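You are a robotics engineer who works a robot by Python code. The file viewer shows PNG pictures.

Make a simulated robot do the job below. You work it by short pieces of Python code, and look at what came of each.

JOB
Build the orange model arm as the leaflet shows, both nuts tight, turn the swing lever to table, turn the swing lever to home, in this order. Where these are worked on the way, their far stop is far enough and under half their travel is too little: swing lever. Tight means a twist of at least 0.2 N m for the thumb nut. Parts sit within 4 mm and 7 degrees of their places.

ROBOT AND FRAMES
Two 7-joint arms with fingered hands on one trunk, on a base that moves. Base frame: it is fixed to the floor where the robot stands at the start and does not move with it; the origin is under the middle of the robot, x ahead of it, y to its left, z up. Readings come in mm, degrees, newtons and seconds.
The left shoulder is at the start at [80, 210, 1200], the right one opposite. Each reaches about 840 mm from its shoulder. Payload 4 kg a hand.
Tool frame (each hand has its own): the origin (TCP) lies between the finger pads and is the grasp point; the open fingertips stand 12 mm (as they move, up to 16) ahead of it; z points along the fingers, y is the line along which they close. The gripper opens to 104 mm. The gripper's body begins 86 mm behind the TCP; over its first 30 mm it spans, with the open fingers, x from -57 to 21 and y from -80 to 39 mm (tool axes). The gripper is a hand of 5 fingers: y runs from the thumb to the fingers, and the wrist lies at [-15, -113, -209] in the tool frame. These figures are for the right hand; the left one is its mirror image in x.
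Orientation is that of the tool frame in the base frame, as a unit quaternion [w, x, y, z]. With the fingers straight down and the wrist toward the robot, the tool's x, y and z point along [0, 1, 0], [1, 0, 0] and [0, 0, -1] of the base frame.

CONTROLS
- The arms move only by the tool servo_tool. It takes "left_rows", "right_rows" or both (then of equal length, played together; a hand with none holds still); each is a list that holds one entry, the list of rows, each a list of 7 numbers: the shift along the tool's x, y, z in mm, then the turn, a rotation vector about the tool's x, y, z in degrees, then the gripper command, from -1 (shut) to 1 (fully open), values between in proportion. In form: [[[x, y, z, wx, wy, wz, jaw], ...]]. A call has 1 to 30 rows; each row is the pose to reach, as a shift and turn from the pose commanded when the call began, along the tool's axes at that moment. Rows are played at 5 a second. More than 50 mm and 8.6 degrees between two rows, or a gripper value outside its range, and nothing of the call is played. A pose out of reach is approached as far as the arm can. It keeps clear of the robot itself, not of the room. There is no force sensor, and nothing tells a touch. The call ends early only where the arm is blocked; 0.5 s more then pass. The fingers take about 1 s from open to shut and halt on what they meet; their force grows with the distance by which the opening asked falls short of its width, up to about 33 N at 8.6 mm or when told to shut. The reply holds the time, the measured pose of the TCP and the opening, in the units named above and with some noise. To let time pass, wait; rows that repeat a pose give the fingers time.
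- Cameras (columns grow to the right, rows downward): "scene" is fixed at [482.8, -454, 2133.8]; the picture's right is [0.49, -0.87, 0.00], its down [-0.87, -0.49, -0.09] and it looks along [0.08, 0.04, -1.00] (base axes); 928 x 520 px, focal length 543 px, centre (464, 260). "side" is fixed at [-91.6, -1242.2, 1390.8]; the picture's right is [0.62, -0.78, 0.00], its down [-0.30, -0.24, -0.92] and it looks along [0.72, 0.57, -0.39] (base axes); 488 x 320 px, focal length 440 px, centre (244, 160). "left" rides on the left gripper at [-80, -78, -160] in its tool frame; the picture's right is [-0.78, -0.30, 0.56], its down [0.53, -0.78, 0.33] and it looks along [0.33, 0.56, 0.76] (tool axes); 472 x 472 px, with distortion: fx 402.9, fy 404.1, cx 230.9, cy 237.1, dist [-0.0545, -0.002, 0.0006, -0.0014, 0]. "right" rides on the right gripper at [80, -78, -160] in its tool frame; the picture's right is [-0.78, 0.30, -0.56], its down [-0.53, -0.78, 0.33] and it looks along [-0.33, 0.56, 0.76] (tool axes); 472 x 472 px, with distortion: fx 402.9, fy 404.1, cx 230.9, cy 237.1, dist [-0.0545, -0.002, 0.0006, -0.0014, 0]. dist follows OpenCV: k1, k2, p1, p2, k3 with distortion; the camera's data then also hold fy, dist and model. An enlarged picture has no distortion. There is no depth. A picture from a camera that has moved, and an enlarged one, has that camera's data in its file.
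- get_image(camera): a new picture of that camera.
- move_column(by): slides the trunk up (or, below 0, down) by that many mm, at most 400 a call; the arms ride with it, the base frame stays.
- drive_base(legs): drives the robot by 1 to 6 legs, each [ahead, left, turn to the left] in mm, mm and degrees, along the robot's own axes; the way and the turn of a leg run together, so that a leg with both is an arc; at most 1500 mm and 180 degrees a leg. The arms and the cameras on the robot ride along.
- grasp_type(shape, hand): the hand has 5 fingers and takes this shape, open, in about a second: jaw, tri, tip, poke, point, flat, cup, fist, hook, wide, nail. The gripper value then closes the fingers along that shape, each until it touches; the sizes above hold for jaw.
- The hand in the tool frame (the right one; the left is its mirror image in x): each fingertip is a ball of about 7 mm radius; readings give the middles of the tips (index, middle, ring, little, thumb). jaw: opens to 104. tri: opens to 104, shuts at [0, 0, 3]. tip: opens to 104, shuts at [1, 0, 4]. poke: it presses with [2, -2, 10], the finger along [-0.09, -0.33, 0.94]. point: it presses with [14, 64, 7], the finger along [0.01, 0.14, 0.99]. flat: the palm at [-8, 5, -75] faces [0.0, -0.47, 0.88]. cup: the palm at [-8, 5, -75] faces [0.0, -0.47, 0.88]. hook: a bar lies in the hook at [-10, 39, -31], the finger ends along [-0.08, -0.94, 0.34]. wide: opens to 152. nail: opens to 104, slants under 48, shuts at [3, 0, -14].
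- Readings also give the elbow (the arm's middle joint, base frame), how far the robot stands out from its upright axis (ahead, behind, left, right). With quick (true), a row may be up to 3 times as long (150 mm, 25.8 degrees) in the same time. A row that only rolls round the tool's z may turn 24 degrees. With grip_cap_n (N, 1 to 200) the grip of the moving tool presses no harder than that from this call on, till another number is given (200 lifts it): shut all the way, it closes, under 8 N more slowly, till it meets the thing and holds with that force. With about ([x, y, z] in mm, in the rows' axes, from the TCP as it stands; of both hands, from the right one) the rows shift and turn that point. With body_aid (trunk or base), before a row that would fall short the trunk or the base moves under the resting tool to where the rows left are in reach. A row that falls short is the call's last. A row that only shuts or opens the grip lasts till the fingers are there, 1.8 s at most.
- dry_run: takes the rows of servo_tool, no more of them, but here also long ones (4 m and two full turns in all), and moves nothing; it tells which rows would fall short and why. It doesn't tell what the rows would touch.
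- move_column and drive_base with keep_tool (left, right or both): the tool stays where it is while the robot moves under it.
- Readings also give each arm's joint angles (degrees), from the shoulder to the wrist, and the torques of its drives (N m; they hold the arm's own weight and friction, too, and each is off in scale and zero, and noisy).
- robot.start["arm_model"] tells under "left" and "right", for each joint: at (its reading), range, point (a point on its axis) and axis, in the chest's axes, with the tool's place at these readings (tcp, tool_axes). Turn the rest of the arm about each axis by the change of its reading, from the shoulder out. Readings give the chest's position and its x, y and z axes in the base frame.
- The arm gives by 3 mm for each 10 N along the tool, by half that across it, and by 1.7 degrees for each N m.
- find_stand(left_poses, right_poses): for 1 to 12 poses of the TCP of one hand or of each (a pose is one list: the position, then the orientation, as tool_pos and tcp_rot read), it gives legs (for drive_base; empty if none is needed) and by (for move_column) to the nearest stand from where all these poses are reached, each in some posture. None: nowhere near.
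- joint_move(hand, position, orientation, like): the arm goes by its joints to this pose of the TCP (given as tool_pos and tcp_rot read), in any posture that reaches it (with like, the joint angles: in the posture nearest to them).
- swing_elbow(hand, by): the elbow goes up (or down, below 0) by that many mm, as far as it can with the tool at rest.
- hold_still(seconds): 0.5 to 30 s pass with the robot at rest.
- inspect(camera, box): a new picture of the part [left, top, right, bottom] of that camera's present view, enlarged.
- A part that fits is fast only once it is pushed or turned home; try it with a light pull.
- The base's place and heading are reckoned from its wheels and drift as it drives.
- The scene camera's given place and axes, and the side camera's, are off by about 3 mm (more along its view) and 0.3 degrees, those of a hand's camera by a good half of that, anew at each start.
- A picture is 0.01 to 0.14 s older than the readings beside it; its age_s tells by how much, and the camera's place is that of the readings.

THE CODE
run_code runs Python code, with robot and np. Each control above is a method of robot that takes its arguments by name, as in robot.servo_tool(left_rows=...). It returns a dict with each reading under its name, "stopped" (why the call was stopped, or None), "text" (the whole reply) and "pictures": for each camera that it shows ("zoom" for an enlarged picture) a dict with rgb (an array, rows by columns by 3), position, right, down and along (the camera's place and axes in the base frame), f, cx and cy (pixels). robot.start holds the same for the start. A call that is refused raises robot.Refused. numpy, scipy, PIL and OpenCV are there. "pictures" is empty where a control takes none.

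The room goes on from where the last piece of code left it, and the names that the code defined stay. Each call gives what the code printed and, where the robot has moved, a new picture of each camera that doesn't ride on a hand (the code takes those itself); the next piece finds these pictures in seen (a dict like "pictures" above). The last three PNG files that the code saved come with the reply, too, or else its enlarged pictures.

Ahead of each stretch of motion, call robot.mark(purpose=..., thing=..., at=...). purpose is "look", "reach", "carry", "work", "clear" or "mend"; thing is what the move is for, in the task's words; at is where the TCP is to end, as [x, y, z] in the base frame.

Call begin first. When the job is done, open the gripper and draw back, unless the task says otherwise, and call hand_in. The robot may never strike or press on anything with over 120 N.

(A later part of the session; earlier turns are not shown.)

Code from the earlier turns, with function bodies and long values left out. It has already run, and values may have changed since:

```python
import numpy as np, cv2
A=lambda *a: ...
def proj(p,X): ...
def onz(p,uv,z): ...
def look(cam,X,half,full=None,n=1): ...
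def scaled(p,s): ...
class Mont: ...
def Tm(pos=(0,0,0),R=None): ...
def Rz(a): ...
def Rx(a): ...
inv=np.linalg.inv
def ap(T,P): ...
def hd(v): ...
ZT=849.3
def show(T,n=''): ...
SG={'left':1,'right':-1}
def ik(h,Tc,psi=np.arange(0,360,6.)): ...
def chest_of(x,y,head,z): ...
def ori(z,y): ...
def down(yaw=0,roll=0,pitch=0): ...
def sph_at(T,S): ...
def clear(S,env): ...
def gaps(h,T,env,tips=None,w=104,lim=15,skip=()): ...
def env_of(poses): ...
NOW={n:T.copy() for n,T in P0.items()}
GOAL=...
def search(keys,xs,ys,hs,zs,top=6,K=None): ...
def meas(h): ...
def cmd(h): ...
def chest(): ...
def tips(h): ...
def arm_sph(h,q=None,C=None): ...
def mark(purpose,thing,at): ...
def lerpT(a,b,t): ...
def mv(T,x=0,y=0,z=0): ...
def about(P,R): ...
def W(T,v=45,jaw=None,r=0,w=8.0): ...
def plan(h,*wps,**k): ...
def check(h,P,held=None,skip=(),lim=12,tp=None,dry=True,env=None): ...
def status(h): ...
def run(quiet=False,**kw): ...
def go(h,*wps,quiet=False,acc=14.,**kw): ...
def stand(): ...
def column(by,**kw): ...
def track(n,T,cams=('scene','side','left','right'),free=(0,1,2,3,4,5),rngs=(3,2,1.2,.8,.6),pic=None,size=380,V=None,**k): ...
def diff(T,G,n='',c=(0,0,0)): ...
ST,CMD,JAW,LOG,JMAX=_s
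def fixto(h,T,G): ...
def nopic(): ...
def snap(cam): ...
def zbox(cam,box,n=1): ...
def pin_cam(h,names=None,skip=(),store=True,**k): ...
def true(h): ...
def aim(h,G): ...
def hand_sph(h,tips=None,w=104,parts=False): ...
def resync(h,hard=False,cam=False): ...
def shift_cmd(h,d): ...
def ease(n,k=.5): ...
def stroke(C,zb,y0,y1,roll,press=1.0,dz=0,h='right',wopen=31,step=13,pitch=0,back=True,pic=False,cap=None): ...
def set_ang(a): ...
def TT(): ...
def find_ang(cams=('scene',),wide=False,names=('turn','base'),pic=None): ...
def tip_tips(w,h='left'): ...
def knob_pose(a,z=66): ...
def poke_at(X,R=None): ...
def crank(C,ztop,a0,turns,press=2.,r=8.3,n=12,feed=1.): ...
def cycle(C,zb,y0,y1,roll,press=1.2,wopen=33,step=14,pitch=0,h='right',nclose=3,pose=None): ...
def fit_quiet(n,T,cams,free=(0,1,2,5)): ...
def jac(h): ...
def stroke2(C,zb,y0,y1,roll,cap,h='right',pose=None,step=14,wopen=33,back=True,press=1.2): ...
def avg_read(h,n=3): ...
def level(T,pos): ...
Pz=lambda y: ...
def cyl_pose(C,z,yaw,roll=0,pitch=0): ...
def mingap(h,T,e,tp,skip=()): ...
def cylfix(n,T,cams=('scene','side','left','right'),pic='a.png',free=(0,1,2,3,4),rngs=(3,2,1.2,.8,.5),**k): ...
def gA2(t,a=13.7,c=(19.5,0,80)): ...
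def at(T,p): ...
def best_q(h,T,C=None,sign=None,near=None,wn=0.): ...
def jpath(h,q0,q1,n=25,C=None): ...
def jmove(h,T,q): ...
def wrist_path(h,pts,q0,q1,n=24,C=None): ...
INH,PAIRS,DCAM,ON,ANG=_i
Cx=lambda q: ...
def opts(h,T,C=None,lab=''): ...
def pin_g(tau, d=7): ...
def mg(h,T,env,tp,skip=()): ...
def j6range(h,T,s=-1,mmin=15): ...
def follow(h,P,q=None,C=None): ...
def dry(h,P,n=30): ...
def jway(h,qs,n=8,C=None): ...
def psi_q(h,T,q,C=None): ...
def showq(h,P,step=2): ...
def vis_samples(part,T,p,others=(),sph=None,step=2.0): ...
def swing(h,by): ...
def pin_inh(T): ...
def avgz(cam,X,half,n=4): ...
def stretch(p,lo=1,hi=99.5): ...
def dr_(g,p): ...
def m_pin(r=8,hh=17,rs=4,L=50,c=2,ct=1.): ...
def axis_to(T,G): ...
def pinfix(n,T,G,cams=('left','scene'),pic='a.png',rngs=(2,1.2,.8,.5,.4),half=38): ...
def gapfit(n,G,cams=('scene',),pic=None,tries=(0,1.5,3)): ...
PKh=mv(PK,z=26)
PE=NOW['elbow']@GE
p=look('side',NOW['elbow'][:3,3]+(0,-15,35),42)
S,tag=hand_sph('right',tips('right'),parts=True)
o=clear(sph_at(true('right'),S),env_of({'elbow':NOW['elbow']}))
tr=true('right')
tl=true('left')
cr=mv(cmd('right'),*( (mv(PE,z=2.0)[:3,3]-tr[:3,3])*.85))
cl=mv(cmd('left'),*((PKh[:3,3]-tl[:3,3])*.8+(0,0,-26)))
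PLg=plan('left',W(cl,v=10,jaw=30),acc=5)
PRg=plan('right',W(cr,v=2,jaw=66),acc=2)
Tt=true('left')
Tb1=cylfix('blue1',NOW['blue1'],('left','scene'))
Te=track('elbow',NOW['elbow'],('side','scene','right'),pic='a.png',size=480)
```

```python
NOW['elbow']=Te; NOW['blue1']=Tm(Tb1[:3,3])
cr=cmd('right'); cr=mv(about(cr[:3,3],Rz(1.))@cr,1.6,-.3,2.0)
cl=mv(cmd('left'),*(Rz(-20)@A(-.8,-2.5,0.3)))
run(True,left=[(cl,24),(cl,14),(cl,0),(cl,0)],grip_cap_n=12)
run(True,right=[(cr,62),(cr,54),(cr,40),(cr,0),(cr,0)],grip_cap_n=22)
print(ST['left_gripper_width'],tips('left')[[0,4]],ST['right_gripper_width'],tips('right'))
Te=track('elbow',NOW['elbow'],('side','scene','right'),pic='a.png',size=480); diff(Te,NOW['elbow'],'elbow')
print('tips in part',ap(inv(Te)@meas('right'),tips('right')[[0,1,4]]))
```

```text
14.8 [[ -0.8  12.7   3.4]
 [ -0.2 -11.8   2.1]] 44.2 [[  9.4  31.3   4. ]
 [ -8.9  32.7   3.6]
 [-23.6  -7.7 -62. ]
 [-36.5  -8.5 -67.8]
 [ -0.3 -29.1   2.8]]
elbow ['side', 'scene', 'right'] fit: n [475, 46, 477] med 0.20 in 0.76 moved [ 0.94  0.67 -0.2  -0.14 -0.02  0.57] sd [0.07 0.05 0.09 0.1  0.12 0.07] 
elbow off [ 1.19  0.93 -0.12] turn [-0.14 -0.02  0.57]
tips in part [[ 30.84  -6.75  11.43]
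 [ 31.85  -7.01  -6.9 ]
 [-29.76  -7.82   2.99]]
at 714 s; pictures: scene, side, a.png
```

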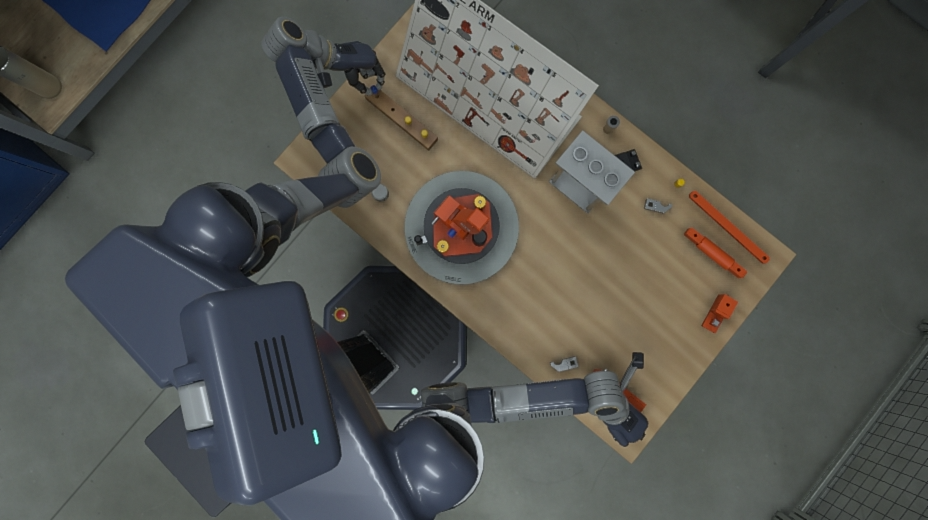

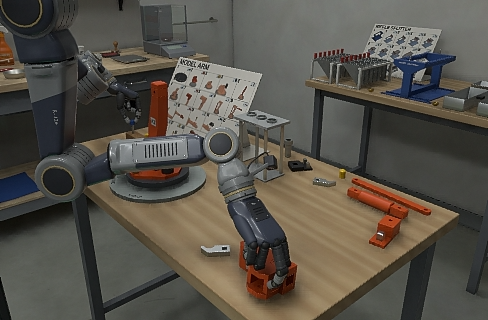

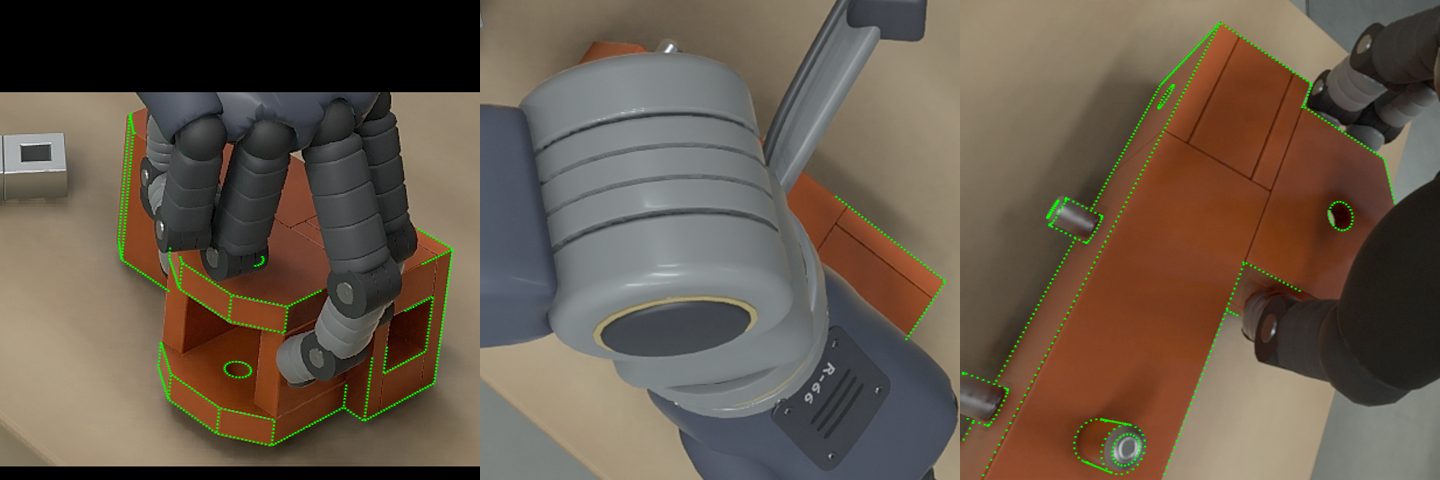

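```python
INH['elbow']=inv(meas('right'))@Te; INH['blue1']=pin_inh(inv(meas('left'))@NOW['blue1'])
mark('carry','elbow housing',mv(cr,z=100))
column(100); del NOW['elbow'], NOW['blue1']
resync('left',hard=True); resync('right',hard=True)
Te=track('elbow',meas('right')@INH['elbow'],('side','scene','right'),pic='b.png',size=450,rngs=(5,3,2,1.2,.8,.6)); I=inv(meas('right'))@Te; diff(I,INH['elbow'],'in hand'); INH['elbow']=I
print('tips in part',ap(inv(I),tips('right')[[0,1,4]]))
Tb1=cylfix('blue1',meas('left')@INH['blue1'],('left','scene','side')); INH['blue1']=pin_inh(inv(meas('left'))@Tb1); print(ap(inv(INH['blue1']),tips('left')[[0,4]]))
status('left'); status('right')
```

```text
column None [271.1, -284.9, 1447.5]
elbow ['side', 'scene', 'right'] fit: n [534, 73, 428] med 0.12 in 0.78 moved [ 0.48 -1.81 -1.83 -3.16 -0.28  0.46] sd [0.06 0.04 0.07 0.08 0.09 0.05] 
in hand off [-1.84  0.69  0.5 ] turn [-0.29 -3.16 -0.43]
tips in part [[ 30.31  -7.86  12.64]
 [ 29.32  -7.86  -4.98]
 [-30.34  -8.71   4.59]]
blue1 ['left', 'scene'] fit: n [57, 109] med 0.11 in 0.92 moved [-0.2   0.25  0.59 -0.31  0.48] sd [0.11 0.15 0.47 0.28 0.2 ] 
   at [-355.14  110.91  173.34] axis [ 0.48  0.31 57.3 ]
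[[  1.45  12.99  -5.2 ]
 [  0.44 -11.51  -4.41]]
left t 716.1 at [-355.51  111.31  170.93] off [0. 0. 0.] [0. 0. 0.] w 14.8 q [  13.   39.   65.   68.    5. -100.  -74.]
right t 716.1 at [ 539.6  -104.69  142.65] off [0. 0. 0.] [0. 0. 0.] w 43.8 q [  38.    4.   -1.   93.  150.   75. -134.]
at 716 s; pictures: scene, side, b.png, a.png
```

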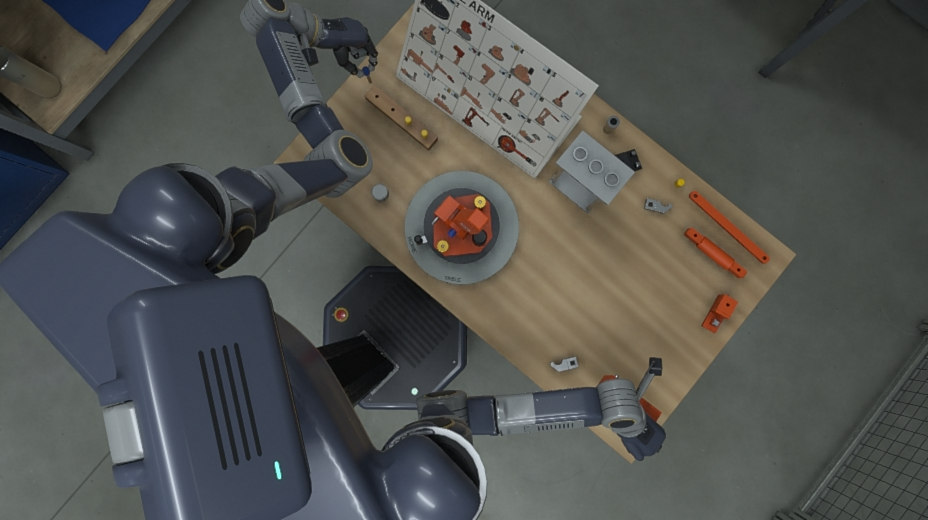

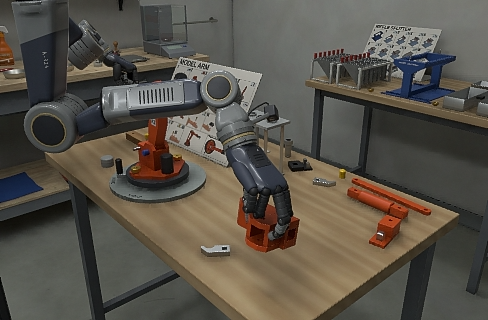

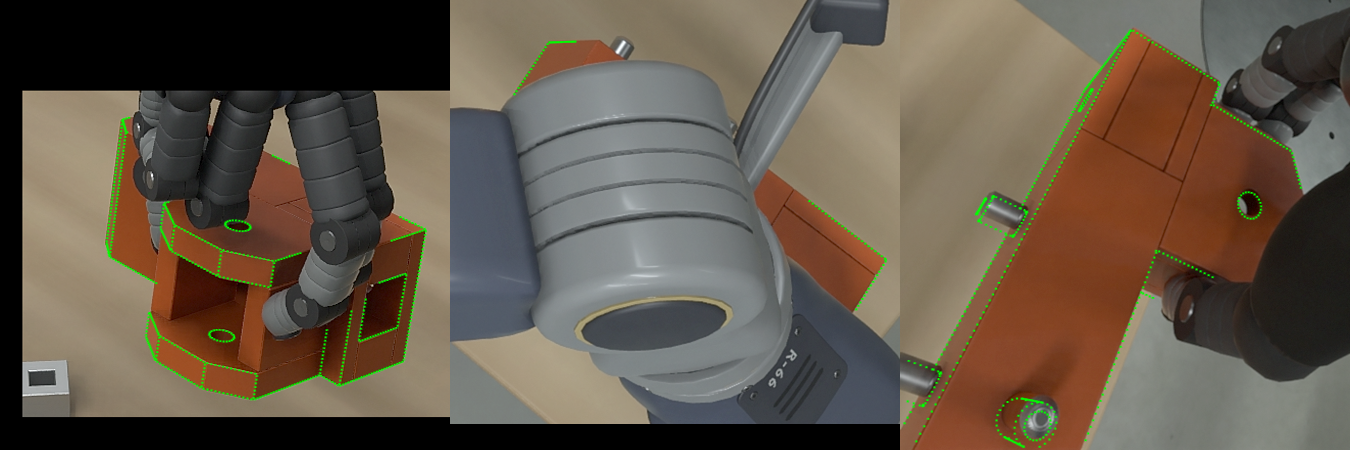

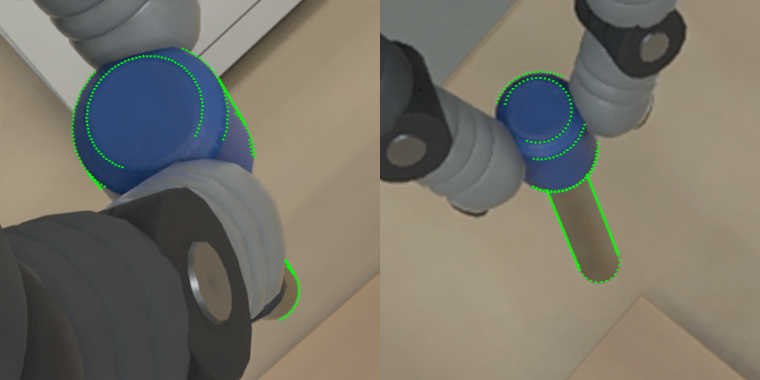

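```python
h='right'
TA=track('A2',NOW['A2'],('scene','side'),free=(4,),centre=(0,0,0)); diff(TA,GOAL['A2'],'A2 top',(40,0,172)); NOW['A2']=TA; ON['A2']=TA.copy()
GOAL['elbow']=TA@Tm((40.1,0,171.94))
HE=mv(GOAL['elbow'],z=54)@inv(INH['elbow']); H2=mv(HE,50,-15,22)
qa=A(ST['right_joint angles']); qb=best_q(h,H2,None,1,A(10,-25,-60,90,75,86,-5),.1)[0]; print(qb.round())
Ts=jway(h,[qa,qb],5); print([t[:3,3].round() for t in Ts])
PR=plan(h,*[W(t,v=42,r=60,w=7) for t in Ts],W(H2,v=42,r=30,w=7),W(HE,v=18),acc=9)
check(h,PR,held=('elbow',INH['elbow']),dry=False,lim=40); print(dry(h,PR)); showq(h,PR,3); nopic()
```

```text
A2 ['scene', 'side'] fit: n [338, 113] med 0.16 in 0.76 moved [0.69] sd [0.03] 
A2 top off [ 2.07  0.07 -0.5 ] turn [0.   0.69 0.1 ]
[ 19. -28. -67.  95.  62.  80.  10.]
[array([492., -80., 145.]), array([429., -40., 165.]), array([336.,  -3., 205.]), array([216.,   8., 266.])]
right 23 rows; margin 16 end q [ 38. -27. -87.  82.  60.  84.  13.] gaps {'A2/th': (28.8, 16), 'A2/held': (12.9, 22), 'A2/tip': (26.2, 20), 'A2/f2': (31.2, 19), 'A2/f1': (18.1, 22)}
every row is in reach
   [ 536. -103.  143.] [  36    4    0   92  148   75 -132] 16
   [485. -75. 149.] [  18   -3    0   95  132   75 -102] 32
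   [412. -35. 172.] [  9  -9 -12  95 115  80 -71] 35
   [333.  -6. 207.] [ 13 -14 -31  96 101  81 -47] 34
   [250.   4. 249.] [ 14 -18 -45  96  88  82 -27] 33
   [171.  -4. 295.] [ 15 -22 -56  97  76  82  -9] 33
   [ 95. -22. 340.] [ 20 -28 -68  94  63  80   9] 35
   [ 44. -12. 327.] [ 37 -27 -85  83  60  84  13] 31
at 716 s; pictures: scene, side, n.png
```

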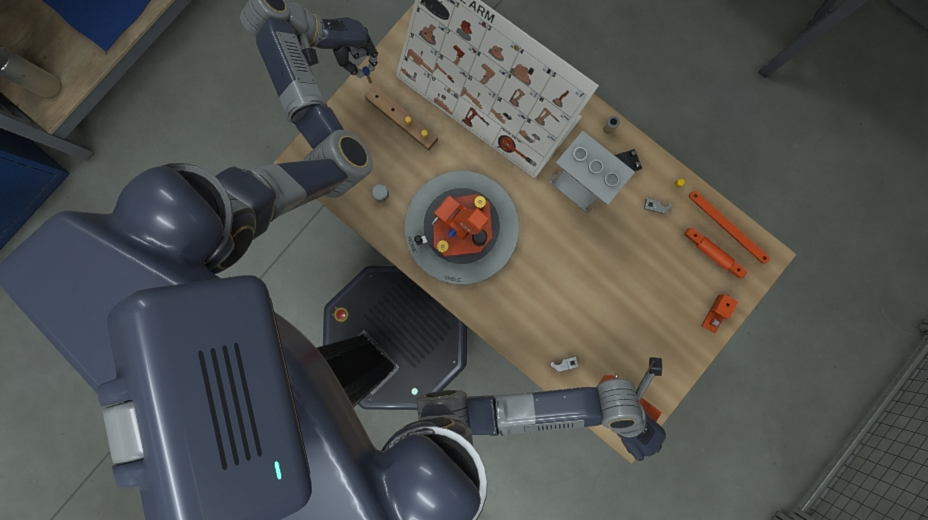

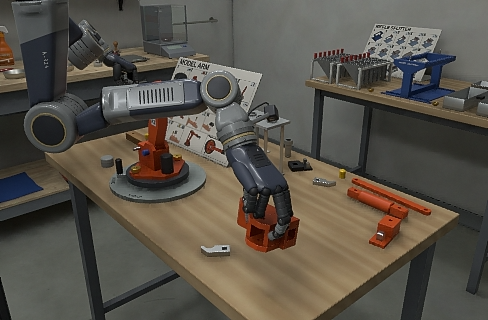

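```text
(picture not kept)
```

```python
HE=mv(HE,z=3)
PR=plan(h,*[W(t,v=42,r=60,w=7) for t in Ts],W(H2,v=42,r=30,w=7),W(HE,v=18),acc=9)
mark('carry','elbow housing',HE); run(right=PR)
Te=track('elbow',meas(h)@INH['elbow'],('side','scene','right'),pic='a.png',size=480,rngs=(6,4,3,2,1.2,.8,.6)); I=inv(meas(h))@Te; diff(I,INH['elbow'],'in hand'); INH['elbow']=I
diff(Te,GOAL['elbow'],'mouth',(0,0,-15)); print('tips in part',ap(inv(I),tips('right')[[0,1,4]]))
```

```text
right t 721.2 at [ 39.59 -11.44 327.86] off [-1.09 -0.36 -0.29] [-0.18 -0.18  0.02] w 43.5 q [-33.   9. -52.  82.  96. 115.   6.]
elbow ['side', 'scene', 'right'] fit: n [730, 715, 269] med 0.20 in 0.66 moved [-0.01 -1.09  1.29  0.4  -0.03  0.01] sd [0.07 0.05 0.04 0.08 0.05 0.06] 
in hand off [ 1.41 -0.05 -0.83] turn [ 0.03  0.4  -0.03]
mouth off [-1.03 -1.22 58.04] turn [ 0.22 -0.22  0.04]
tips in part [[ 29.4   -6.35  10.76]
 [ 30.98  -6.33  -7.52]
 [-31.62  -7.98   3.52]]
at 721 s; pictures: scene, side, a.png
```

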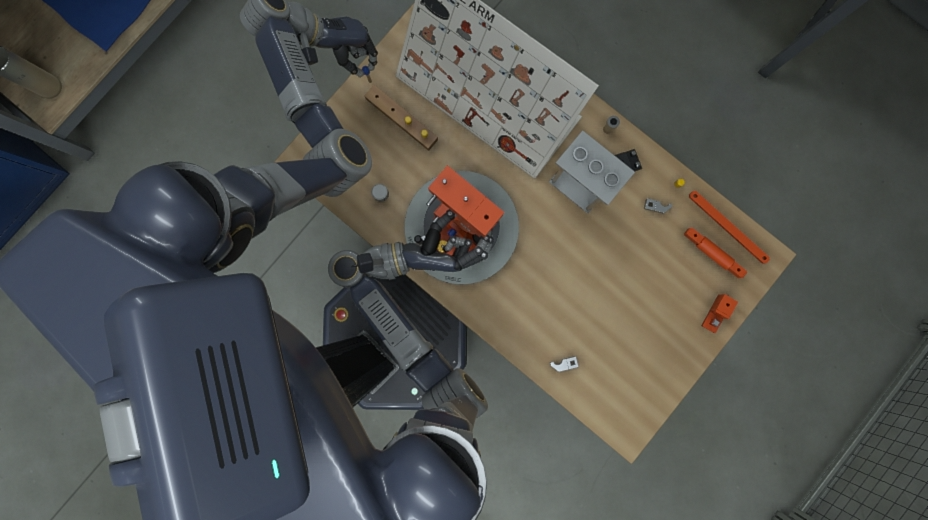

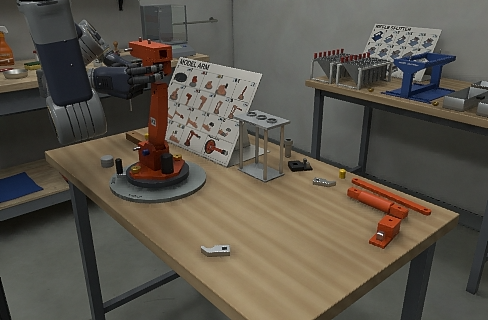

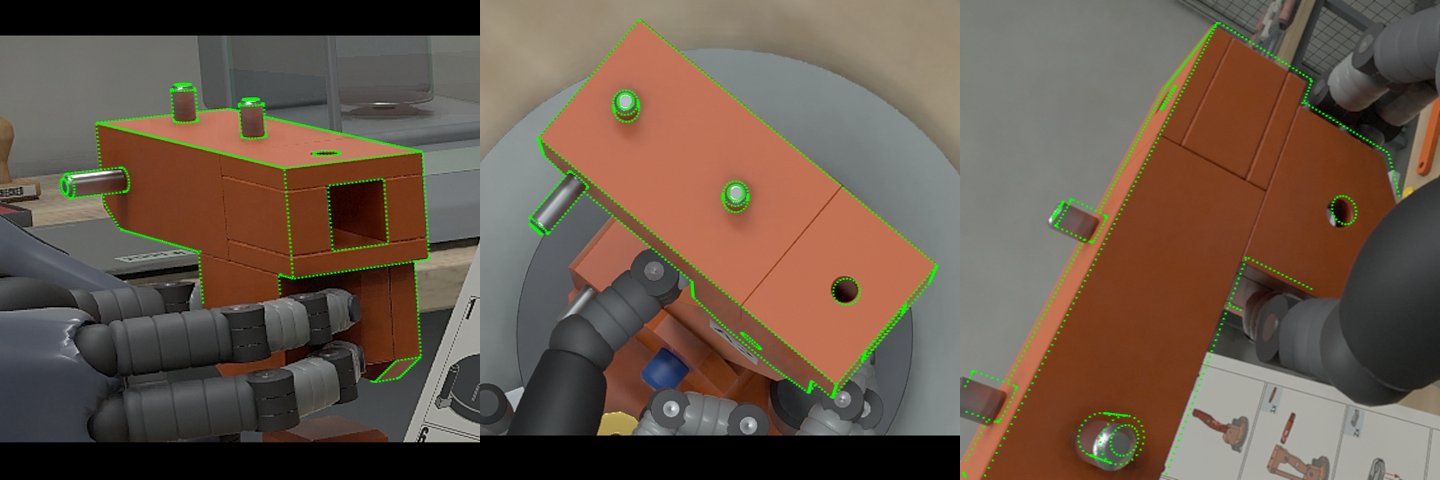

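```python
Te=track('elbow',Te,('side','scene')); d,a=diff(Te,GOAL['elbow'],'mouth',(0,0,-15))
G=lerpT(cmd(h),fixto(h,Te,mv(GOAL['elbow'],z=d[2])),.85)
PR=plan(h,W(mv(G,z=-8),v=5,r=2),W(mv(G,z=-33),v=5),acc=4); print(dry(h,PR+[(mv(G,z=-62),0)]))
mark('work','elbow housing',mv(G,z=-58)); run(right=PR)
Te=track('elbow',mv(GOAL['elbow'],z=d[2]-33),('side','scene'),pic='a.png',size=480); d,a=diff(Te,GOAL['elbow'],'hole'); print(ST['right_joint torques'])
```

```text
elbow ['side', 'scene'] fit: n [733, 709] med 0.19 in 0.75 moved [-0.03  0.02  0.    0.07  0.01 -0.01] sd [0.08 0.05 0.05 0.08 0.06 0.06] 
mouth off [-1.07 -1.16 58.05] turn [ 0.29 -0.2   0.03]
every row is in reach
right t 723.8 at [ 40.71 -10.4  294.96] off [-0.93 -0.38 -0.23] [-0.28 -0.14 -0.02] w 43.5 q [-34.   8. -51.  76. 100. 115.  13.]
elbow ['side', 'scene'] fit: n [716, 686] med 0.20 in 0.73 moved [-0.26 -0.94 -0.    0.85  0.28  0.22] sd [0.06 0.05 0.05 0.09 0.06 0.06] 
hole off [-0.42 -0.46 25.05] turn [0.85 0.28 0.22]
[-0.83, 6.57, 1.29, 5.8, -1.98, 0.13, 0.15]
at 724 s; pictures: scene, side, a.png
```

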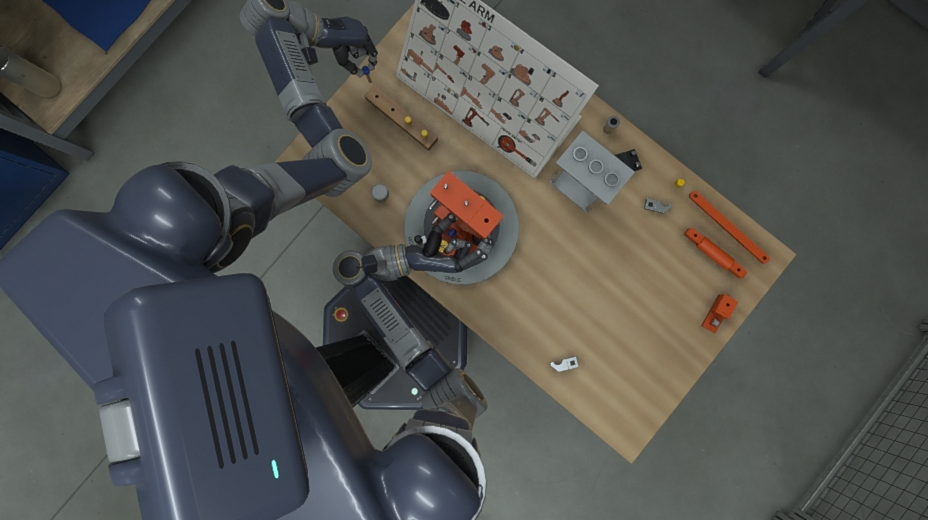

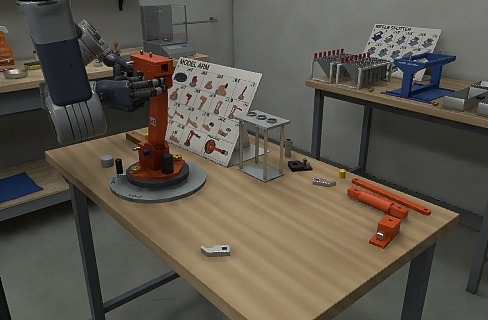

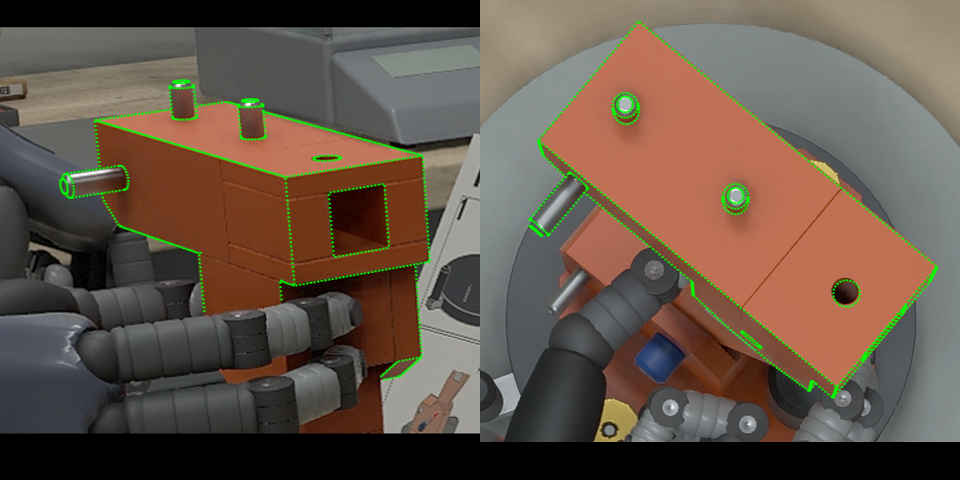

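```python
c=cmd(h); G=about(c[:3,3],Rx(-.6))@c
go(h,W(mv(G,0,.3,-23),v=6,r=1),W(mv(G,0,.3,-25-4.5),v=2.5),acc=4)
Te=track('elbow',GOAL['elbow'],('side','scene'),pic='a.png',size=480); d,a=diff(Te,GOAL['elbow'],'hole'); print(ST['right_joint torques'])
pin_cam(h,names=['turn'],store=False) if False else None
p=look('right',ap(Te,(0,-25,0)),22); Mont([p],1,'b.png',gamma=.6); print('tips in part',ap(inv(Te)@meas(h),tips('right')[[0,1,4]]))
```

```text
right t 725.8 at [ 41.67 -11.84 269.66] off [ 0.03 -2.12  3.97] [0.39 0.11 0.06] w 43.4 q [-35.   9. -50.  70. 102. 114.  19.]
elbow ['side', 'scene'] fit: n [728, 693] med 0.19 in 0.77 moved [ 0.53 -0.35  0.43  0.13  0.29  0.2 ] sd [0.06 0.04 0.05 0.07 0.06 0.06] 
hole off [ 0.37 -0.2   0.31] turn [0.13 0.29 0.2 ]
[-0.38, 3.96, 2.05, 3.53, -0.04, 0.07, 0.07]
tips in part [[ 30.1   -8.91  10.73]
 [ 30.5   -7.47  -7.14]
 [-30.    -8.84   4.21]]
at 726 s; pictures: scene, side, a.png, b.png
```

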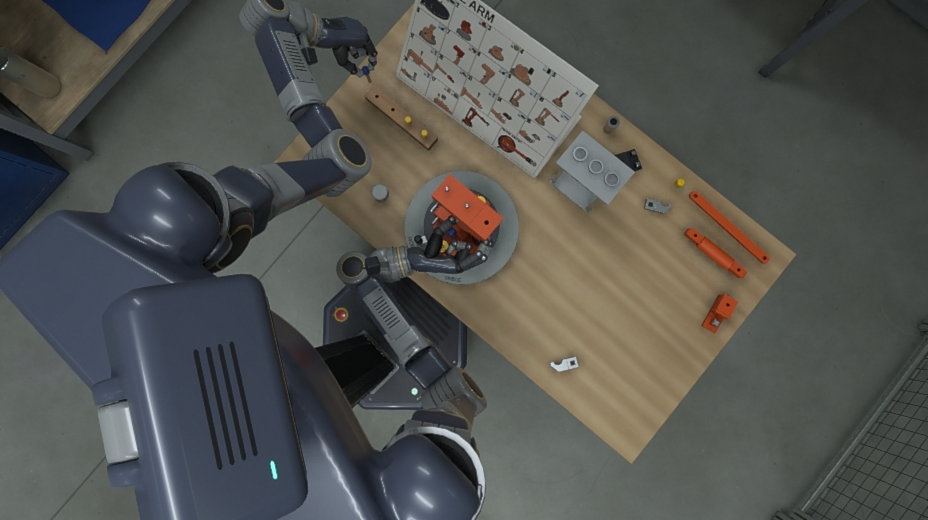

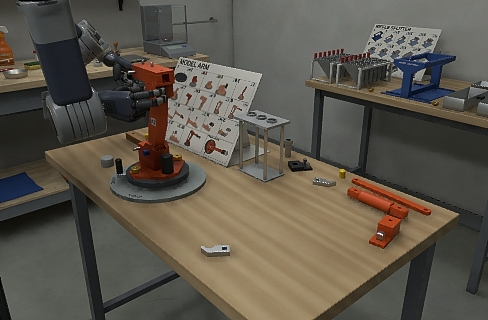

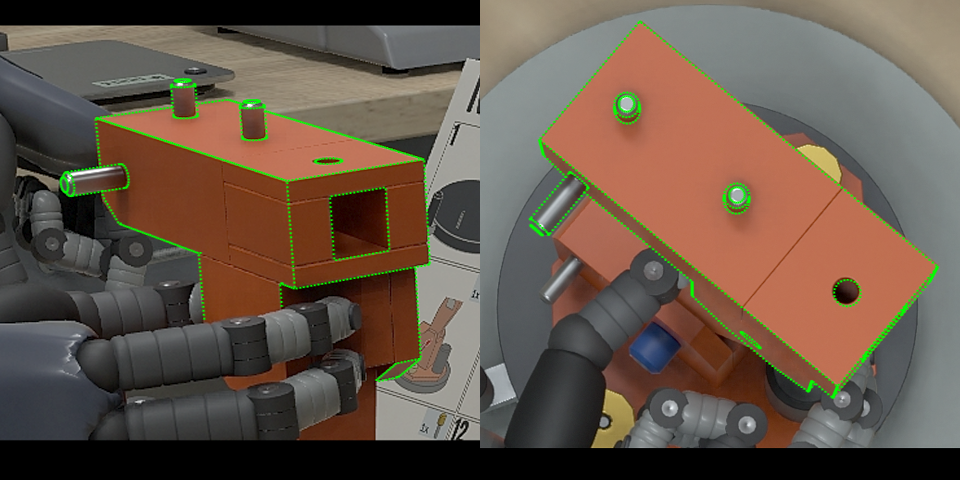

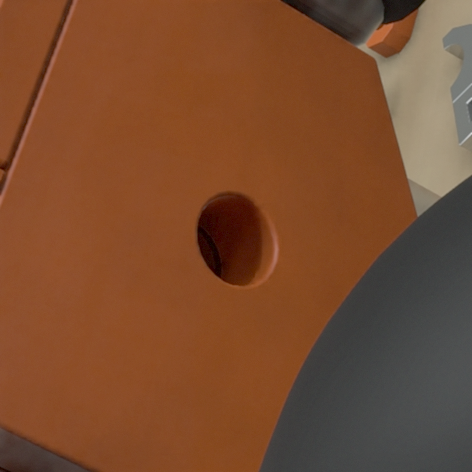

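```python
GOAL['elbow']=Te.copy(); ON['elbow']=Te.copy(); NOW['elbow']=Te.copy()
p=snap('scene'); S_=stand(); print(S_[:3,3],hd(S_[:3,0]),ZT)
for uv in[(372,267),(400,266),(466,326),(467,362),(437,400),(405,410),(360,408),(323,318),(323,345)]:
    for z in(-ZT+250,): X=onz(p,uv,z); print(uv,X.round(),ap(inv(S_),X).round())
ps=snap('side'); 
Mont([scaled(zbox('side',[0,100,336,320]),2),zbox('scene',[250,230,607,430])],2,'a.png',gamma=.6)
for n in['link','tube','wrist','grip','jawR','jawL','vial','ycap','gcap']: show(NOW[n],n)
print(search.__doc__)
```

```text
[   4.52 -373.79   -0.93] 84.35818426308674 849.3
(372, 267) [-212. -240. -599.] [ 112.  228. -599.]
(400, 266) [-139. -175. -599.] [ 184.  162. -599.]
(466, 326) [ 169. -188. -599.] [ 201. -146. -598.]
(467, 362) [ 250. -279. -599.] [ 118. -235. -598.]
(437, 400) [ 253. -443. -599.] [ -45. -254. -598.]
(405, 410) [ 191. -538. -599.] [-145. -202. -598.]
(360, 408) [  69. -630. -599.] [-249.  -90. -598.]
(323, 318) [-227. -481. -599.] [-130.  220. -598.]
(323, 345) [-167. -551. -599.] [-193.  153. -598.]
link pos [485.63 404.2    5.  ] ypr [ 86.25   0.   -90.  ]
tube pos [495.29 331.18  15.  ] ypr [ 0.16 -0.    0.69]
wrist pos [584.36 248.3    0.  ] ypr [-80.63   0.     0.  ]
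grip pos [195.26 357.64   0.  ] ypr [58.95  0.    0.  ]
jawR pos [308.95 326.73   0.  ] ypr [25.85  0.    0.  ]
jawL pos [398.6  -79.65   0.  ] ypr [-126.92    0.      0.  ]
vial pos [117.51 407.41   0.  ] ypr [100.45   0.     0.  ]
ycap pos [330.24 410.85   0.  ] ypr [100.45   0.     0.  ]
gcap pos [-200.54  -60.61    0.  ] ypr [100.45   0.     0.  ]
None
at 726 s; pictures: a.png
```

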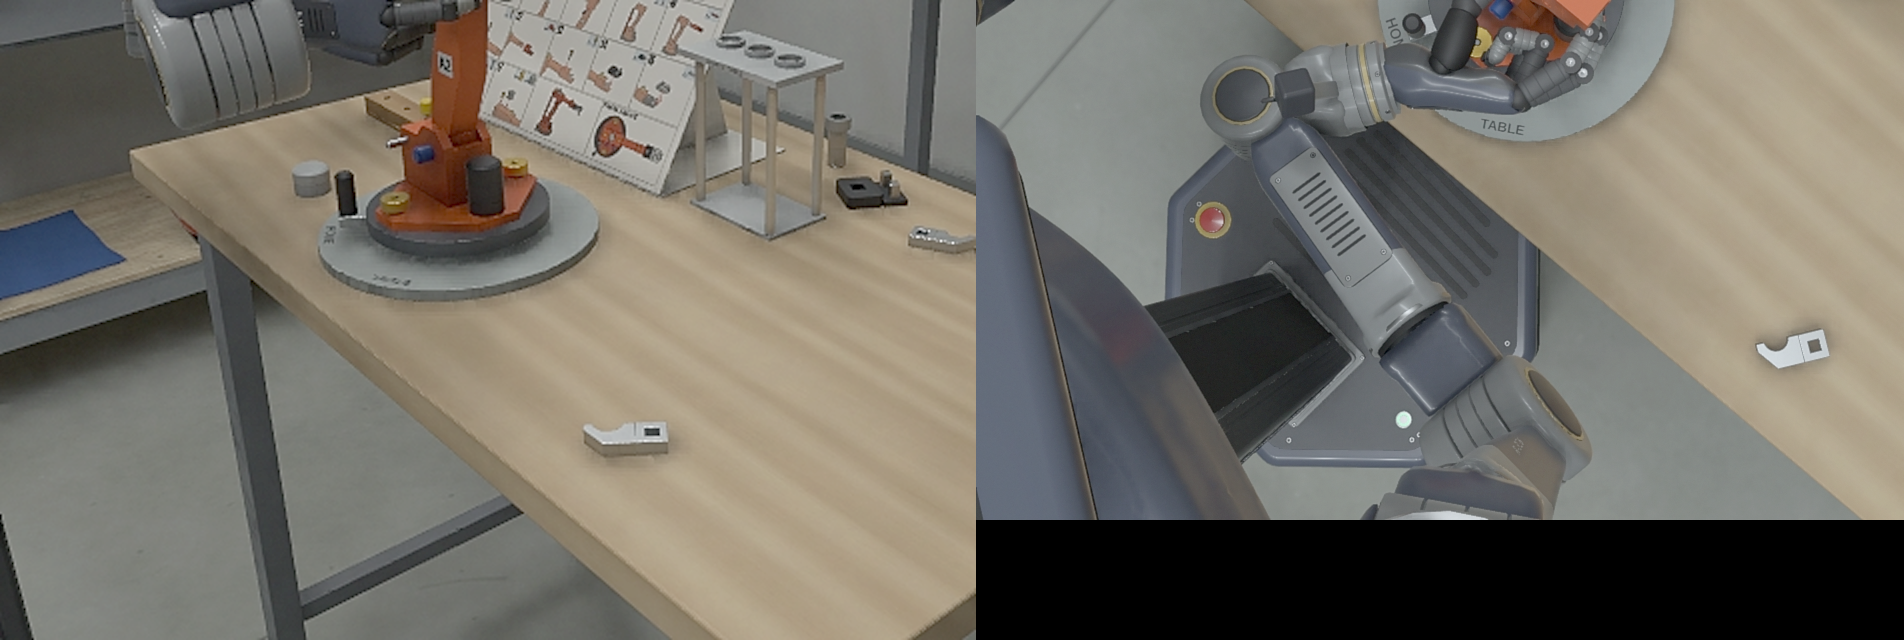

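```python
def trunk_gap(h,Tc,E):
    """rough gap of forearm, wrist and hand camera to the trunk (chest frame)"""
    s=SG[h]; w=ap(Tc,(15*s,-113.5,-209.25)); cam=ap(Tc,(-84*s,-85,-169)); g=np.full(len(E),1e3)
    def d(P,r):
        P=np.atleast_2d(P); z=np.maximum(0,np.maximum(P[:,2]-150,-520-P[:,2])); e=np.hypot((P[:,0]+15)/115,P[:,1]/150); return np.hypot((e-1)*120,z)*np.where((e<1)&(z==0),-1,1)-r
    for t in(0,.33,.66,1): g=np.minimum(g,d(E*(1-t)+w*t,55-12*t))
    return np.minimum(g,d(cam,22)[0])
def score(h,T,C,sign=-1):
    Tc=inv(C)@T; r=ik(h,Tc,np.arange(0,360,10.))
    if r is None: return -99
    Q,m,E=r; ok=(E[:,2]<30)&(Q[:,5]*sign>12); s=np.minimum(np.minimum(m,trunk_gap(h,Tc,E)/2+10),(Q[:,3]-5)*.8)
    return float(np.where(ok,s,-99).max())
LK=NOW['link']; zE=GOAL['elbow'][2,3]+40.8
KEY={'link pick':('right',[Tm((485.6,404,11),down(-4))],-1),
 'link put':('right',[Tm((-40,y,201),ori((0,1,0),(-1,0,0))) for y in(-33,-70)],-1),
 'tube pick':('right',[Tm((495,331,18),down(0))],-1),
 'tube put':('right',[Tm((x,0,zE),down(0)) for x in(121,170)],-1),
 'wrist pick':('right',[Tm((584,248,25),down(-81))],-1),
 'wrist put':('right',[Tm((x,0,zE+8),down(0)) for x in(190,240)],-1),
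 'grip pick':('right',[Tm((195,357,10),down(59))],-1),
 'grip put':('right',[Tm((232,0,zE+z),down(0)) for z in(0,40)],-1),
 'jawR pick':('right',[Tm((320,332,10),down(26))],-1),
 'jawR put':('right',[Tm((280,-14,zE+z),down(0)) for z in(10,40)],-1),
 'vial pick':('right',[Tm((117,407,55),down(30))],-1),
 'ycap pick':('right',[Tm((330,410,20),down(0))],-1),
 'ycap put':('right',[Tm((-34,0,zE+40),down(45))],-1),
 'yel pick':('left',[Tm((x,110,45),down(-10)) for x in(-254,-204)],-1),
 'yel put':('left',[Tm((x,0,zE+z),down(-45)) for x,z in((58,30),(184,30),(184,70))],-1),
 'gcap pick':('left',[Tm((-200,-61,20),down(0))],-1)}
import time,itertools; t0=time.time(); R_=[]
ZS=(1250,1320,1390,1460)
def stand_scores(x,y,a,keys=KEY):
    o={}
    for k,(hh,Ts_,sg) in keys.items():
        s=[min(score(hh,T_,chest_of(x,y,a,z),sg) for T_ in Ts_) for z in ZS]; o[k]=(round(max(s)),ZS[int(np.argmax(s))])
    return o
for x,y,a in itertools.product((100,180,260,330),(-280,-330,-380),(0,15,30,45)):
    o=stand_scores(x,y,a); R_.append((x,y,a,o))
print(time.time()-t0)
print(list(KEY))
for x,y,a,o in sorted(R_,key=lambda r:-sum(min(v[0],22) for v in r[3].values()))[:14]: print(x,y,a,[v[0] for v in o.values()])
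print('without link put')
for x,y,a,o in sorted(R_,key=lambda r:-min(v[0] for k,v in r[3].items() if k!='link put'))[:6]: print(x,y,a,[v[0] for v in o.values()])
```

```text
13.085182666778564
['link pick', 'link put', 'tube pick', 'tube put', 'wrist pick', 'wrist put', 'grip pick', 'grip put', 'jawR pick', 'jawR put', 'vial pick', 'ycap pick', 'ycap put', 'yel pick', 'yel put', 'gcap pick']
260 -380 30 [33, 30, 52, 17, 54, 12, 25, 11, 49, 9, 14, 34, 40, 28, 46, 52]
330 -330 30 [49, 28, 57, 14, 56, 12, 35, 9, 54, 7, 20, 44, 39, 24, 34, 47]
260 -330 15 [37, 17, 55, 17, 57, 16, 24, 14, 50, 8, 7, 34, 39, 45, 25, 43]
330 -280 15 [51, 20, 57, 14, 53, 12, 32, 9, 58, 7, 12, 42, 39, 38, 21, 42]
260 -330 30 [47, 19, 54, 12, 57, 9, 41, 7, 52, 0, 33, 47, 35, 40, 35, 45]
330 -280 30 [57, 21, 53, 10, 52, 8, 47, 5, 53, 2, 36, 55, 34, 36, 25, 47]
260 -280 15 [50, 7, 58, 13, 55, 11, 40, 8, 56, 5, 29, 47, 36, 43, 17, 39]
180 -380 30 [26, 10, 45, 11, 50, 7, 29, 7, 49, 1, 26, 35, 35, 42, 46, 44]
260 -330 45 [51, 19, 52, 9, 60, 0, 43, 4, 49, 1, 46, 55, 32, 22, 47, 57]
260 -280 30 [56, 11, 53, 9, 54, 2, 53, 3, 52, -2, 46, 58, 32, 50, 27, 41]
330 -280 45 [57, 21, 52, 8, 51, -2, 50, -1, 50, 1, 50, 58, 32, 17, 36, 52]
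180 -330 15 [33, -12, 51, 17, 54, 6, 30, 4, 51, 5, 24, 37, 39, 48, 24, 42]
180 -380 45 [30, 11, 46, 5, 52, 1, 38, 0, 45, -11, 39, 42, 23, 24, 50, 61]
180 -330 30 [41, -8, 50, 8, 58, 1, 43, 2, 52, 0, 41, 48, 31, 53, 35, 37]
without link put
260 -380 30 [33, 30, 52, 17, 54, 12, 25, 11, 49, 9, 14, 34, 40, 28, 46, 52]
260 -330 15 [37, 17, 55, 17, 57, 16, 24, 14, 50, 8, 7, 34, 39, 45, 25, 43]
330 -280 15 [51, 20, 57, 14, 53, 12, 32, 9, 58, 7, 12, 42, 39, 38, 21, 42]
330 -330 30 [49, 28, 57, 14, 56, 12, 35, 9, 54, 7, 20, 44, 39, 24, 34, 47]
260 -280 15 [50, 7, 58, 13, 55, 11, 40, 8, 56, 5, 29, 47, 36, 43, 17, 39]
180 -330 15 [33, -12, 51, 17, 54, 6, 30, 4, 51, 5, 24, 37, 39, 48, 24, 42]
at 726 s; pictures: none, as the robot has not moved
```

```python
ZS=(1250,1320,1390,1460); R_=[]
for x,y,a in itertools.product((260,300,340,370),(-320,-350,-380,-410),(15,22,30,38)):
    if np.hypot(x-600,y+125)<335: continue
    o=stand_scores(x,y,a); R_.append((x,y,a,o))
print(list(KEY))
for x,y,a,o in sorted(R_,key=lambda r:-sum(min(v[0],20) for v in r[3].values()))[:10]: print(x,y,a,[v[0] for v in o.values()])
x,y,a=300,-380,30
for k,(hh,Ts_,sg) in KEY.items(): print(k,[round(min(score(hh,T_,chest_of(x,y,a,z),sg) for T_ in Ts_)) for z in ZS], best_q(hh,Ts_[0],chest_of(x,y,a,1460 if 'put' in k else 1250),-1)[0].round())
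# the table's legs
for nm,uv in(('left leg foot',(104,318)),):
    pass
Mont([scaled(zbox('side',[270,180,484,320]),1.6)],1,'a.png',gamma=.6)
```

```text
['link pick', 'link put', 'tube pick', 'tube put', 'wrist pick', 'wrist put', 'grip pick', 'grip put', 'jawR pick', 'jawR put', 'vial pick', 'ycap pick', 'ycap put', 'yel pick', 'yel put', 'gcap pick']
260 -350 22 [37, 23, 55, 17, 57, 15, 26, 14, 51, 5, 13, 35, 40, 43, 33, 46]
300 -320 22 [46, 23, 55, 15, 56, 13, 32, 10, 56, 8, 18, 41, 39, 41, 27, 43]
300 -350 30 [43, 29, 55, 15, 56, 13, 32, 11, 53, 6, 19, 41, 39, 27, 38, 50]
260 -380 30 [33, 30, 52, 17, 54, 12, 25, 11, 49, 9, 14, 34, 40, 28, 46, 52]
260 -320 15 [40, 15, 56, 16, 57, 15, 28, 12, 53, 7, 13, 37, 39, 46, 23, 43]
260 -350 30 [42, 23, 52, 14, 56, 10, 35, 9, 50, 5, 26, 42, 37, 36, 39, 44]
260 -380 38 [37, 30, 52, 15, 57, 10, 33, 11, 51, 6, 26, 40, 38, 16, 50, 57]
300 -380 30 [35, 33, 53, 18, 55, 17, 21, 15, 49, 8, 1, 32, 39, 18, 45, 50]
260 -320 22 [45, 17, 53, 14, 56, 12, 36, 10, 53, 3, 26, 44, 37, 49, 29, 44]
300 -320 30 [51, 24, 58, 12, 54, 10, 40, 8, 54, 5, 30, 48, 36, 34, 32, 44]
link pick [35, 25, 6, -99] [ 36.  46.   0.  49.   1. -57.  -2.]
link put [31, 33, 33, 30] [-37.  29. -63.  44. -68. -76.  30.]
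tube pick [53, 46, 35, 17] [ 39.  32.   0.  72.   6. -67. -10.]
tube put [3, -2, 5, 18] [   4.   98. -118.  105.   63.  -87.  137.]
wrist pick [55, 48, 37, 21] [  4.  40.  52.  74. -62. -80.  57.]
wrist put [5, -2, 4, 17] [  16.   98. -117.  119.   57.  -90.  140.]
grip pick [21, 6, -99, -99] [ 15.  55.   0.  32.  28. -62. -52.]
grip put [6, -2, 1, 15] [  21.   99. -122.  126.   53.  -88.  144.]
jawR pick [49, 40, 28, 4] [ 22.  35.   0.  66.  12. -66. -20.]
jawR put [4, -1, 0, 8] [  29.  -10.  -58.  136.  -39. -103.   37.]
vial pick [1, -99, -99, -99] [  4.  74.   0.   6.   3. -43.  -6.]
ycap pick [32, 22, -2, -99] [ 19.  49.   0.  45.  -8. -57.  13.]
ycap put [20, 25, 32, 39] [  2.  89. -99.  86.  52. -70.  79.]
yel pick [18, 3, -99, -99] [ 11.  62.   0.  27.  31. -67. -58.]
yel put [27, 34, 41, 45] [ 32.  53. -67.  97.  68. -79. -24.]
gcap pick [44, 50, 46, 32] [ 40.  25. -26.  85.  36. -79. -41.]
at 726 s; pictures: a.png
```

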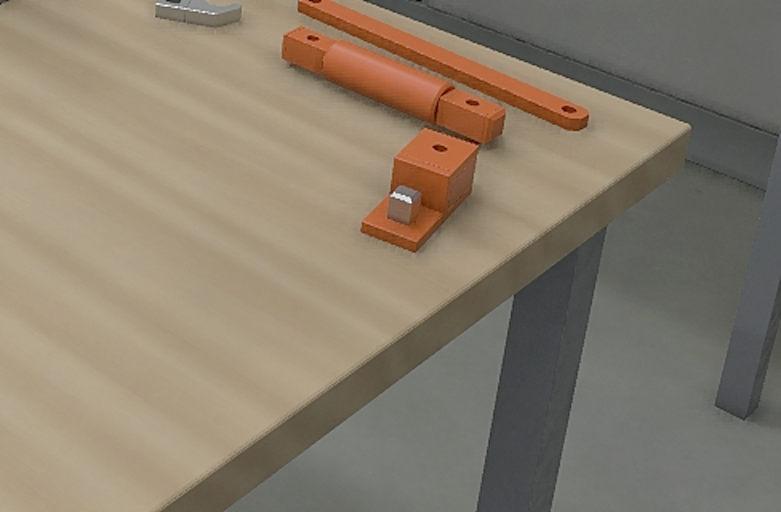

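```python
def score(h,T,C,sign=-1,low=True):
    Tc=inv(C)@T; r=ik(h,Tc,np.arange(0,360,10.))
    if r is None: return -99
    Q,m,E=r; ok=(E[:,2]<(-130 if low else 30))&(Q[:,5]*sign>12); s=np.minimum(np.minimum(m,trunk_gap(h,Tc,E)/2+10),(Q[:,3]-5)*.8)
    return float(np.where(ok,s,-99).max())
print(down(0,20)[:,2],down(0,0,20)[:,2])
PAIR={'tube':((495,331,18),0,[(121,0,zE),(170,0,zE)],[(r,p) for r in(-20,0,20) for p in(0,18)]),
 'wrist':((584,248,25),-81,[(190,0,zE+8),(240,0,zE+8)],[(r,p) for r in(-25,0,25) for p in(0,12)]),
 'grip':((195,357,10),59,[(232,0,zE),(232,0,zE+35)],[(r,p) for r in(-12,0,12) for p in(0,4)]),
 'jawR':((335,335,10),26,[(295,-14,zE+10),(295,-14,zE+35)],[(r,p) for r in(-30,0,30) for p in(0,5)])}
def pair_scores(x,y,a):
    o={}
    for k,(pp,yw,puts,gs) in PAIR.items():
        o[k]=max((round(min(max(score('right',Tm(pp,down(yw,r,p)),chest_of(x,y,a,z),low=False) for z in(1230,1300)),min(score('right',Tm(X,down(0,r,p)),chest_of(x,y,a,1460)) for X in puts))),r,p) for r,p in gs)
    for k in('link pick','link put','vial pick','yel pick'):
        hh,Ts_,sg=KEY[k]; o[k]=round(max(min(score(hh,T_,chest_of(x,y,a,z),sg,False) for T_ in Ts_) for z in(1200,1280,1400)))
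    return o
R_=[]; t0=time.time()
for x,y,a in itertools.product((20,100,180,260,320),(-290,-340,-390),(-15,0,15,30)):
    if np.hypot(x-600,y+125)<335: continue
    R_.append((x,y,a,pair_scores(x,y,a)))
print(time.time()-t0)
for x,y,a,o in sorted(R_,key=lambda r:-sum(min(v[0],25) for k,v in r[3].items() if k in PAIR))[:12]: print(x,y,a,o)
```

```text
[-0.34  0.   -0.94] [ 0.    0.34 -0.94]
12.738141298294067
320 -390 15 {'tube': (28, 20, 18), 'wrist': (22, 25, 12), 'grip': (2, -12, 4), 'jawR': (10, 30, 5), 'link pick': 23, 'link put': 39, 'vial pick': -99, 'yel pick': 31}
260 -390 15 {'tube': (27, 20, 18), 'wrist': (17, 0, 12), 'grip': (2, -12, 4), 'jawR': (11, 0, 5), 'link pick': 22, 'link put': 30, 'vial pick': -99, 'yel pick': 44}
260 -290 -15 {'tube': (25, 20, 0), 'wrist': (21, 25, 0), 'grip': (-2, -12, 4), 'jawR': (10, 30, 0), 'link pick': 19, 'link put': -9, 'vial pick': -99, 'yel pick': 36}
260 -340 0 {'tube': (25, 20, 0), 'wrist': (18, 25, 12), 'grip': (2, -12, 4), 'jawR': (9, 0, 5), 'link pick': 22, 'link put': 13, 'vial pick': -99, 'yel pick': 38}
180 -290 -15 {'tube': (22, 20, 0), 'wrist': (13, 25, 0), 'grip': (4, -12, 4), 'jawR': (9, 0, 0), 'link pick': 15, 'link put': -28, 'vial pick': -99, 'yel pick': 35}
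100 -290 -15 {'tube': (14, 20, 0), 'wrist': (12, 25, 0), 'grip': (10, -12, 4), 'jawR': (11, -30, 5), 'link pick': 2, 'link put': -57, 'vial pick': -99, 'yel pick': 31}
180 -340 0 {'tube': (20, 20, 18), 'wrist': (15, 0, 12), 'grip': (4, 0, 4), 'jawR': (7, 0, 0), 'link pick': 17, 'link put': -14, 'vial pick': -99, 'yel pick': 44}
260 -340 15 {'tube': (19, 20, 0), 'wrist': (11, 0, 12), 'grip': (10, 12, 4), 'jawR': (6, 0, 5), 'link pick': 39, 'link put': 20, 'vial pick': 8, 'yel pick': 47}
320 -340 15 {'tube': (20, 20, 18), 'wrist': (19, 25, 12), 'grip': (2, 0, 4), 'jawR': (4, 30, 5), 'link pick': 40, 'link put': 29, 'vial pick': -99, 'yel pick': 42}
100 -340 0 {'tube': (15, 0, 18), 'wrist': (10, 25, 0), 'grip': (10, -12, 4), 'jawR': (9, -30, 5), 'link pick': 4, 'link put': -32, 'vial pick': 3, 'yel pick': 37}
180 -390 15 {'tube': (18, 0, 18), 'wrist': (12, 0, 0), 'grip': (8, 0, 4), 'jawR': (6, 30, 0), 'link pick': 15, 'link put': 11, 'vial pick': -99, 'yel pick': 52}
100 -390 15 {'tube': (17, -20, 18), 'wrist': (10, 25, 0), 'grip': (8, -12, 0), 'jawR': (8, -30, 0), 'link pick': -99, 'link put': -6, 'vial pick': 9, 'yel pick': 56}
at 726 s; pictures: none, as the robot has not moved
```

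```python
h='right'; C=chest(); eye=snap('side')['position']; print(eye)
Xs=A([(42,y,268) for y in(-25,-50,-75,-100)])
def occl(h,T,q,X,eye,tp=None):
    S=np.vstack([sph_at(T,hand_sph(h,tp)),arm_sph(h,q,C)]); d=eye-X; L=np.linalg.norm(d,axis=1); d=d/L[:,None]; v=S[None,:,:3]-X[:,None]; t=np.clip((v*d[:,None]).sum(2),0,L[:,None])
    return (np.linalg.norm(v-t[...,None]*d[:,None],axis=2)-S[None,:,3]).min()
for pos in[(330,60,330),(330,120,400),(330,120,300),(300,-80,120),(400,-100,120),(300,-150,60),(330,150,200),(330,0,130)]:
  for pit in(0,30):
    T_=Tm(pos,down(0,0,pit)); q,m=best_q(h,T_,C,-1,A(0,10,0,90,0,-70,0),.1); print(pos,pit,q.round(),round(m),round(occl(h,T_,q,Xs,eye)))
```

```text
[1014.17 -560.78  541.21]
(330, 60, 330) 0 [ 74.  47. -73. 112.  42. -82.  14.] 33 -35
(330, 60, 330) 30 [ 30.  -4.  -0. 121.  38. -61. -37.] 26 9
(330, 120, 400) 0 [ 62.  68. -69. 101.  56. -80.  24.] 35 47
(330, 120, 400) 30 [ 23.  16.   0. 117.  28. -71. -22.] 30 -23
(330, 120, 300) 0 [ 16.  26.   0.  99.  13. -90. -17.] 25 -41
(330, 120, 300) 30 [ 23.   3.   0. 108.  34. -52. -34.] 39 -19
(300, -80, 120) 0 [  3. -26.  17. 109.  27. -52. -33.] 38 -26
(300, -80, 120) 30 [  19.  -35.   15.   96.   97.  -38. -106.] 31 73
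(400, -100, 120) 0 [  6. -15.  39. 101.  40. -67. -57.] 46 -8
(400, -100, 120) 30 [  30.  -19.   33.   87.   83.  -65. -101.] 47 79
(300, -150, 60) 0 [ 16. -35.  15. 101.  43. -42. -58.] 31 42
(300, -150, 60) 30 [  17.  -38.   22.   82.  115.  -48. -128.] 28 155
(330, 150, 200) 0 [ 14.  22.   0.  83.  13. -70. -20.] 45 -49
(330, 150, 200) 30 [ 20.   3.   0.  88.  45. -35. -50.] 59 -24
(330, 0, 130) 0 [  8.  -7.  16. 100.  22. -61. -34.] 47 -33
(330, 0, 130) 30 [ 29. -20.   8.  92.  78. -41. -90.] 46 35
at 726 s; pictures: none, as the robot has not moved
```

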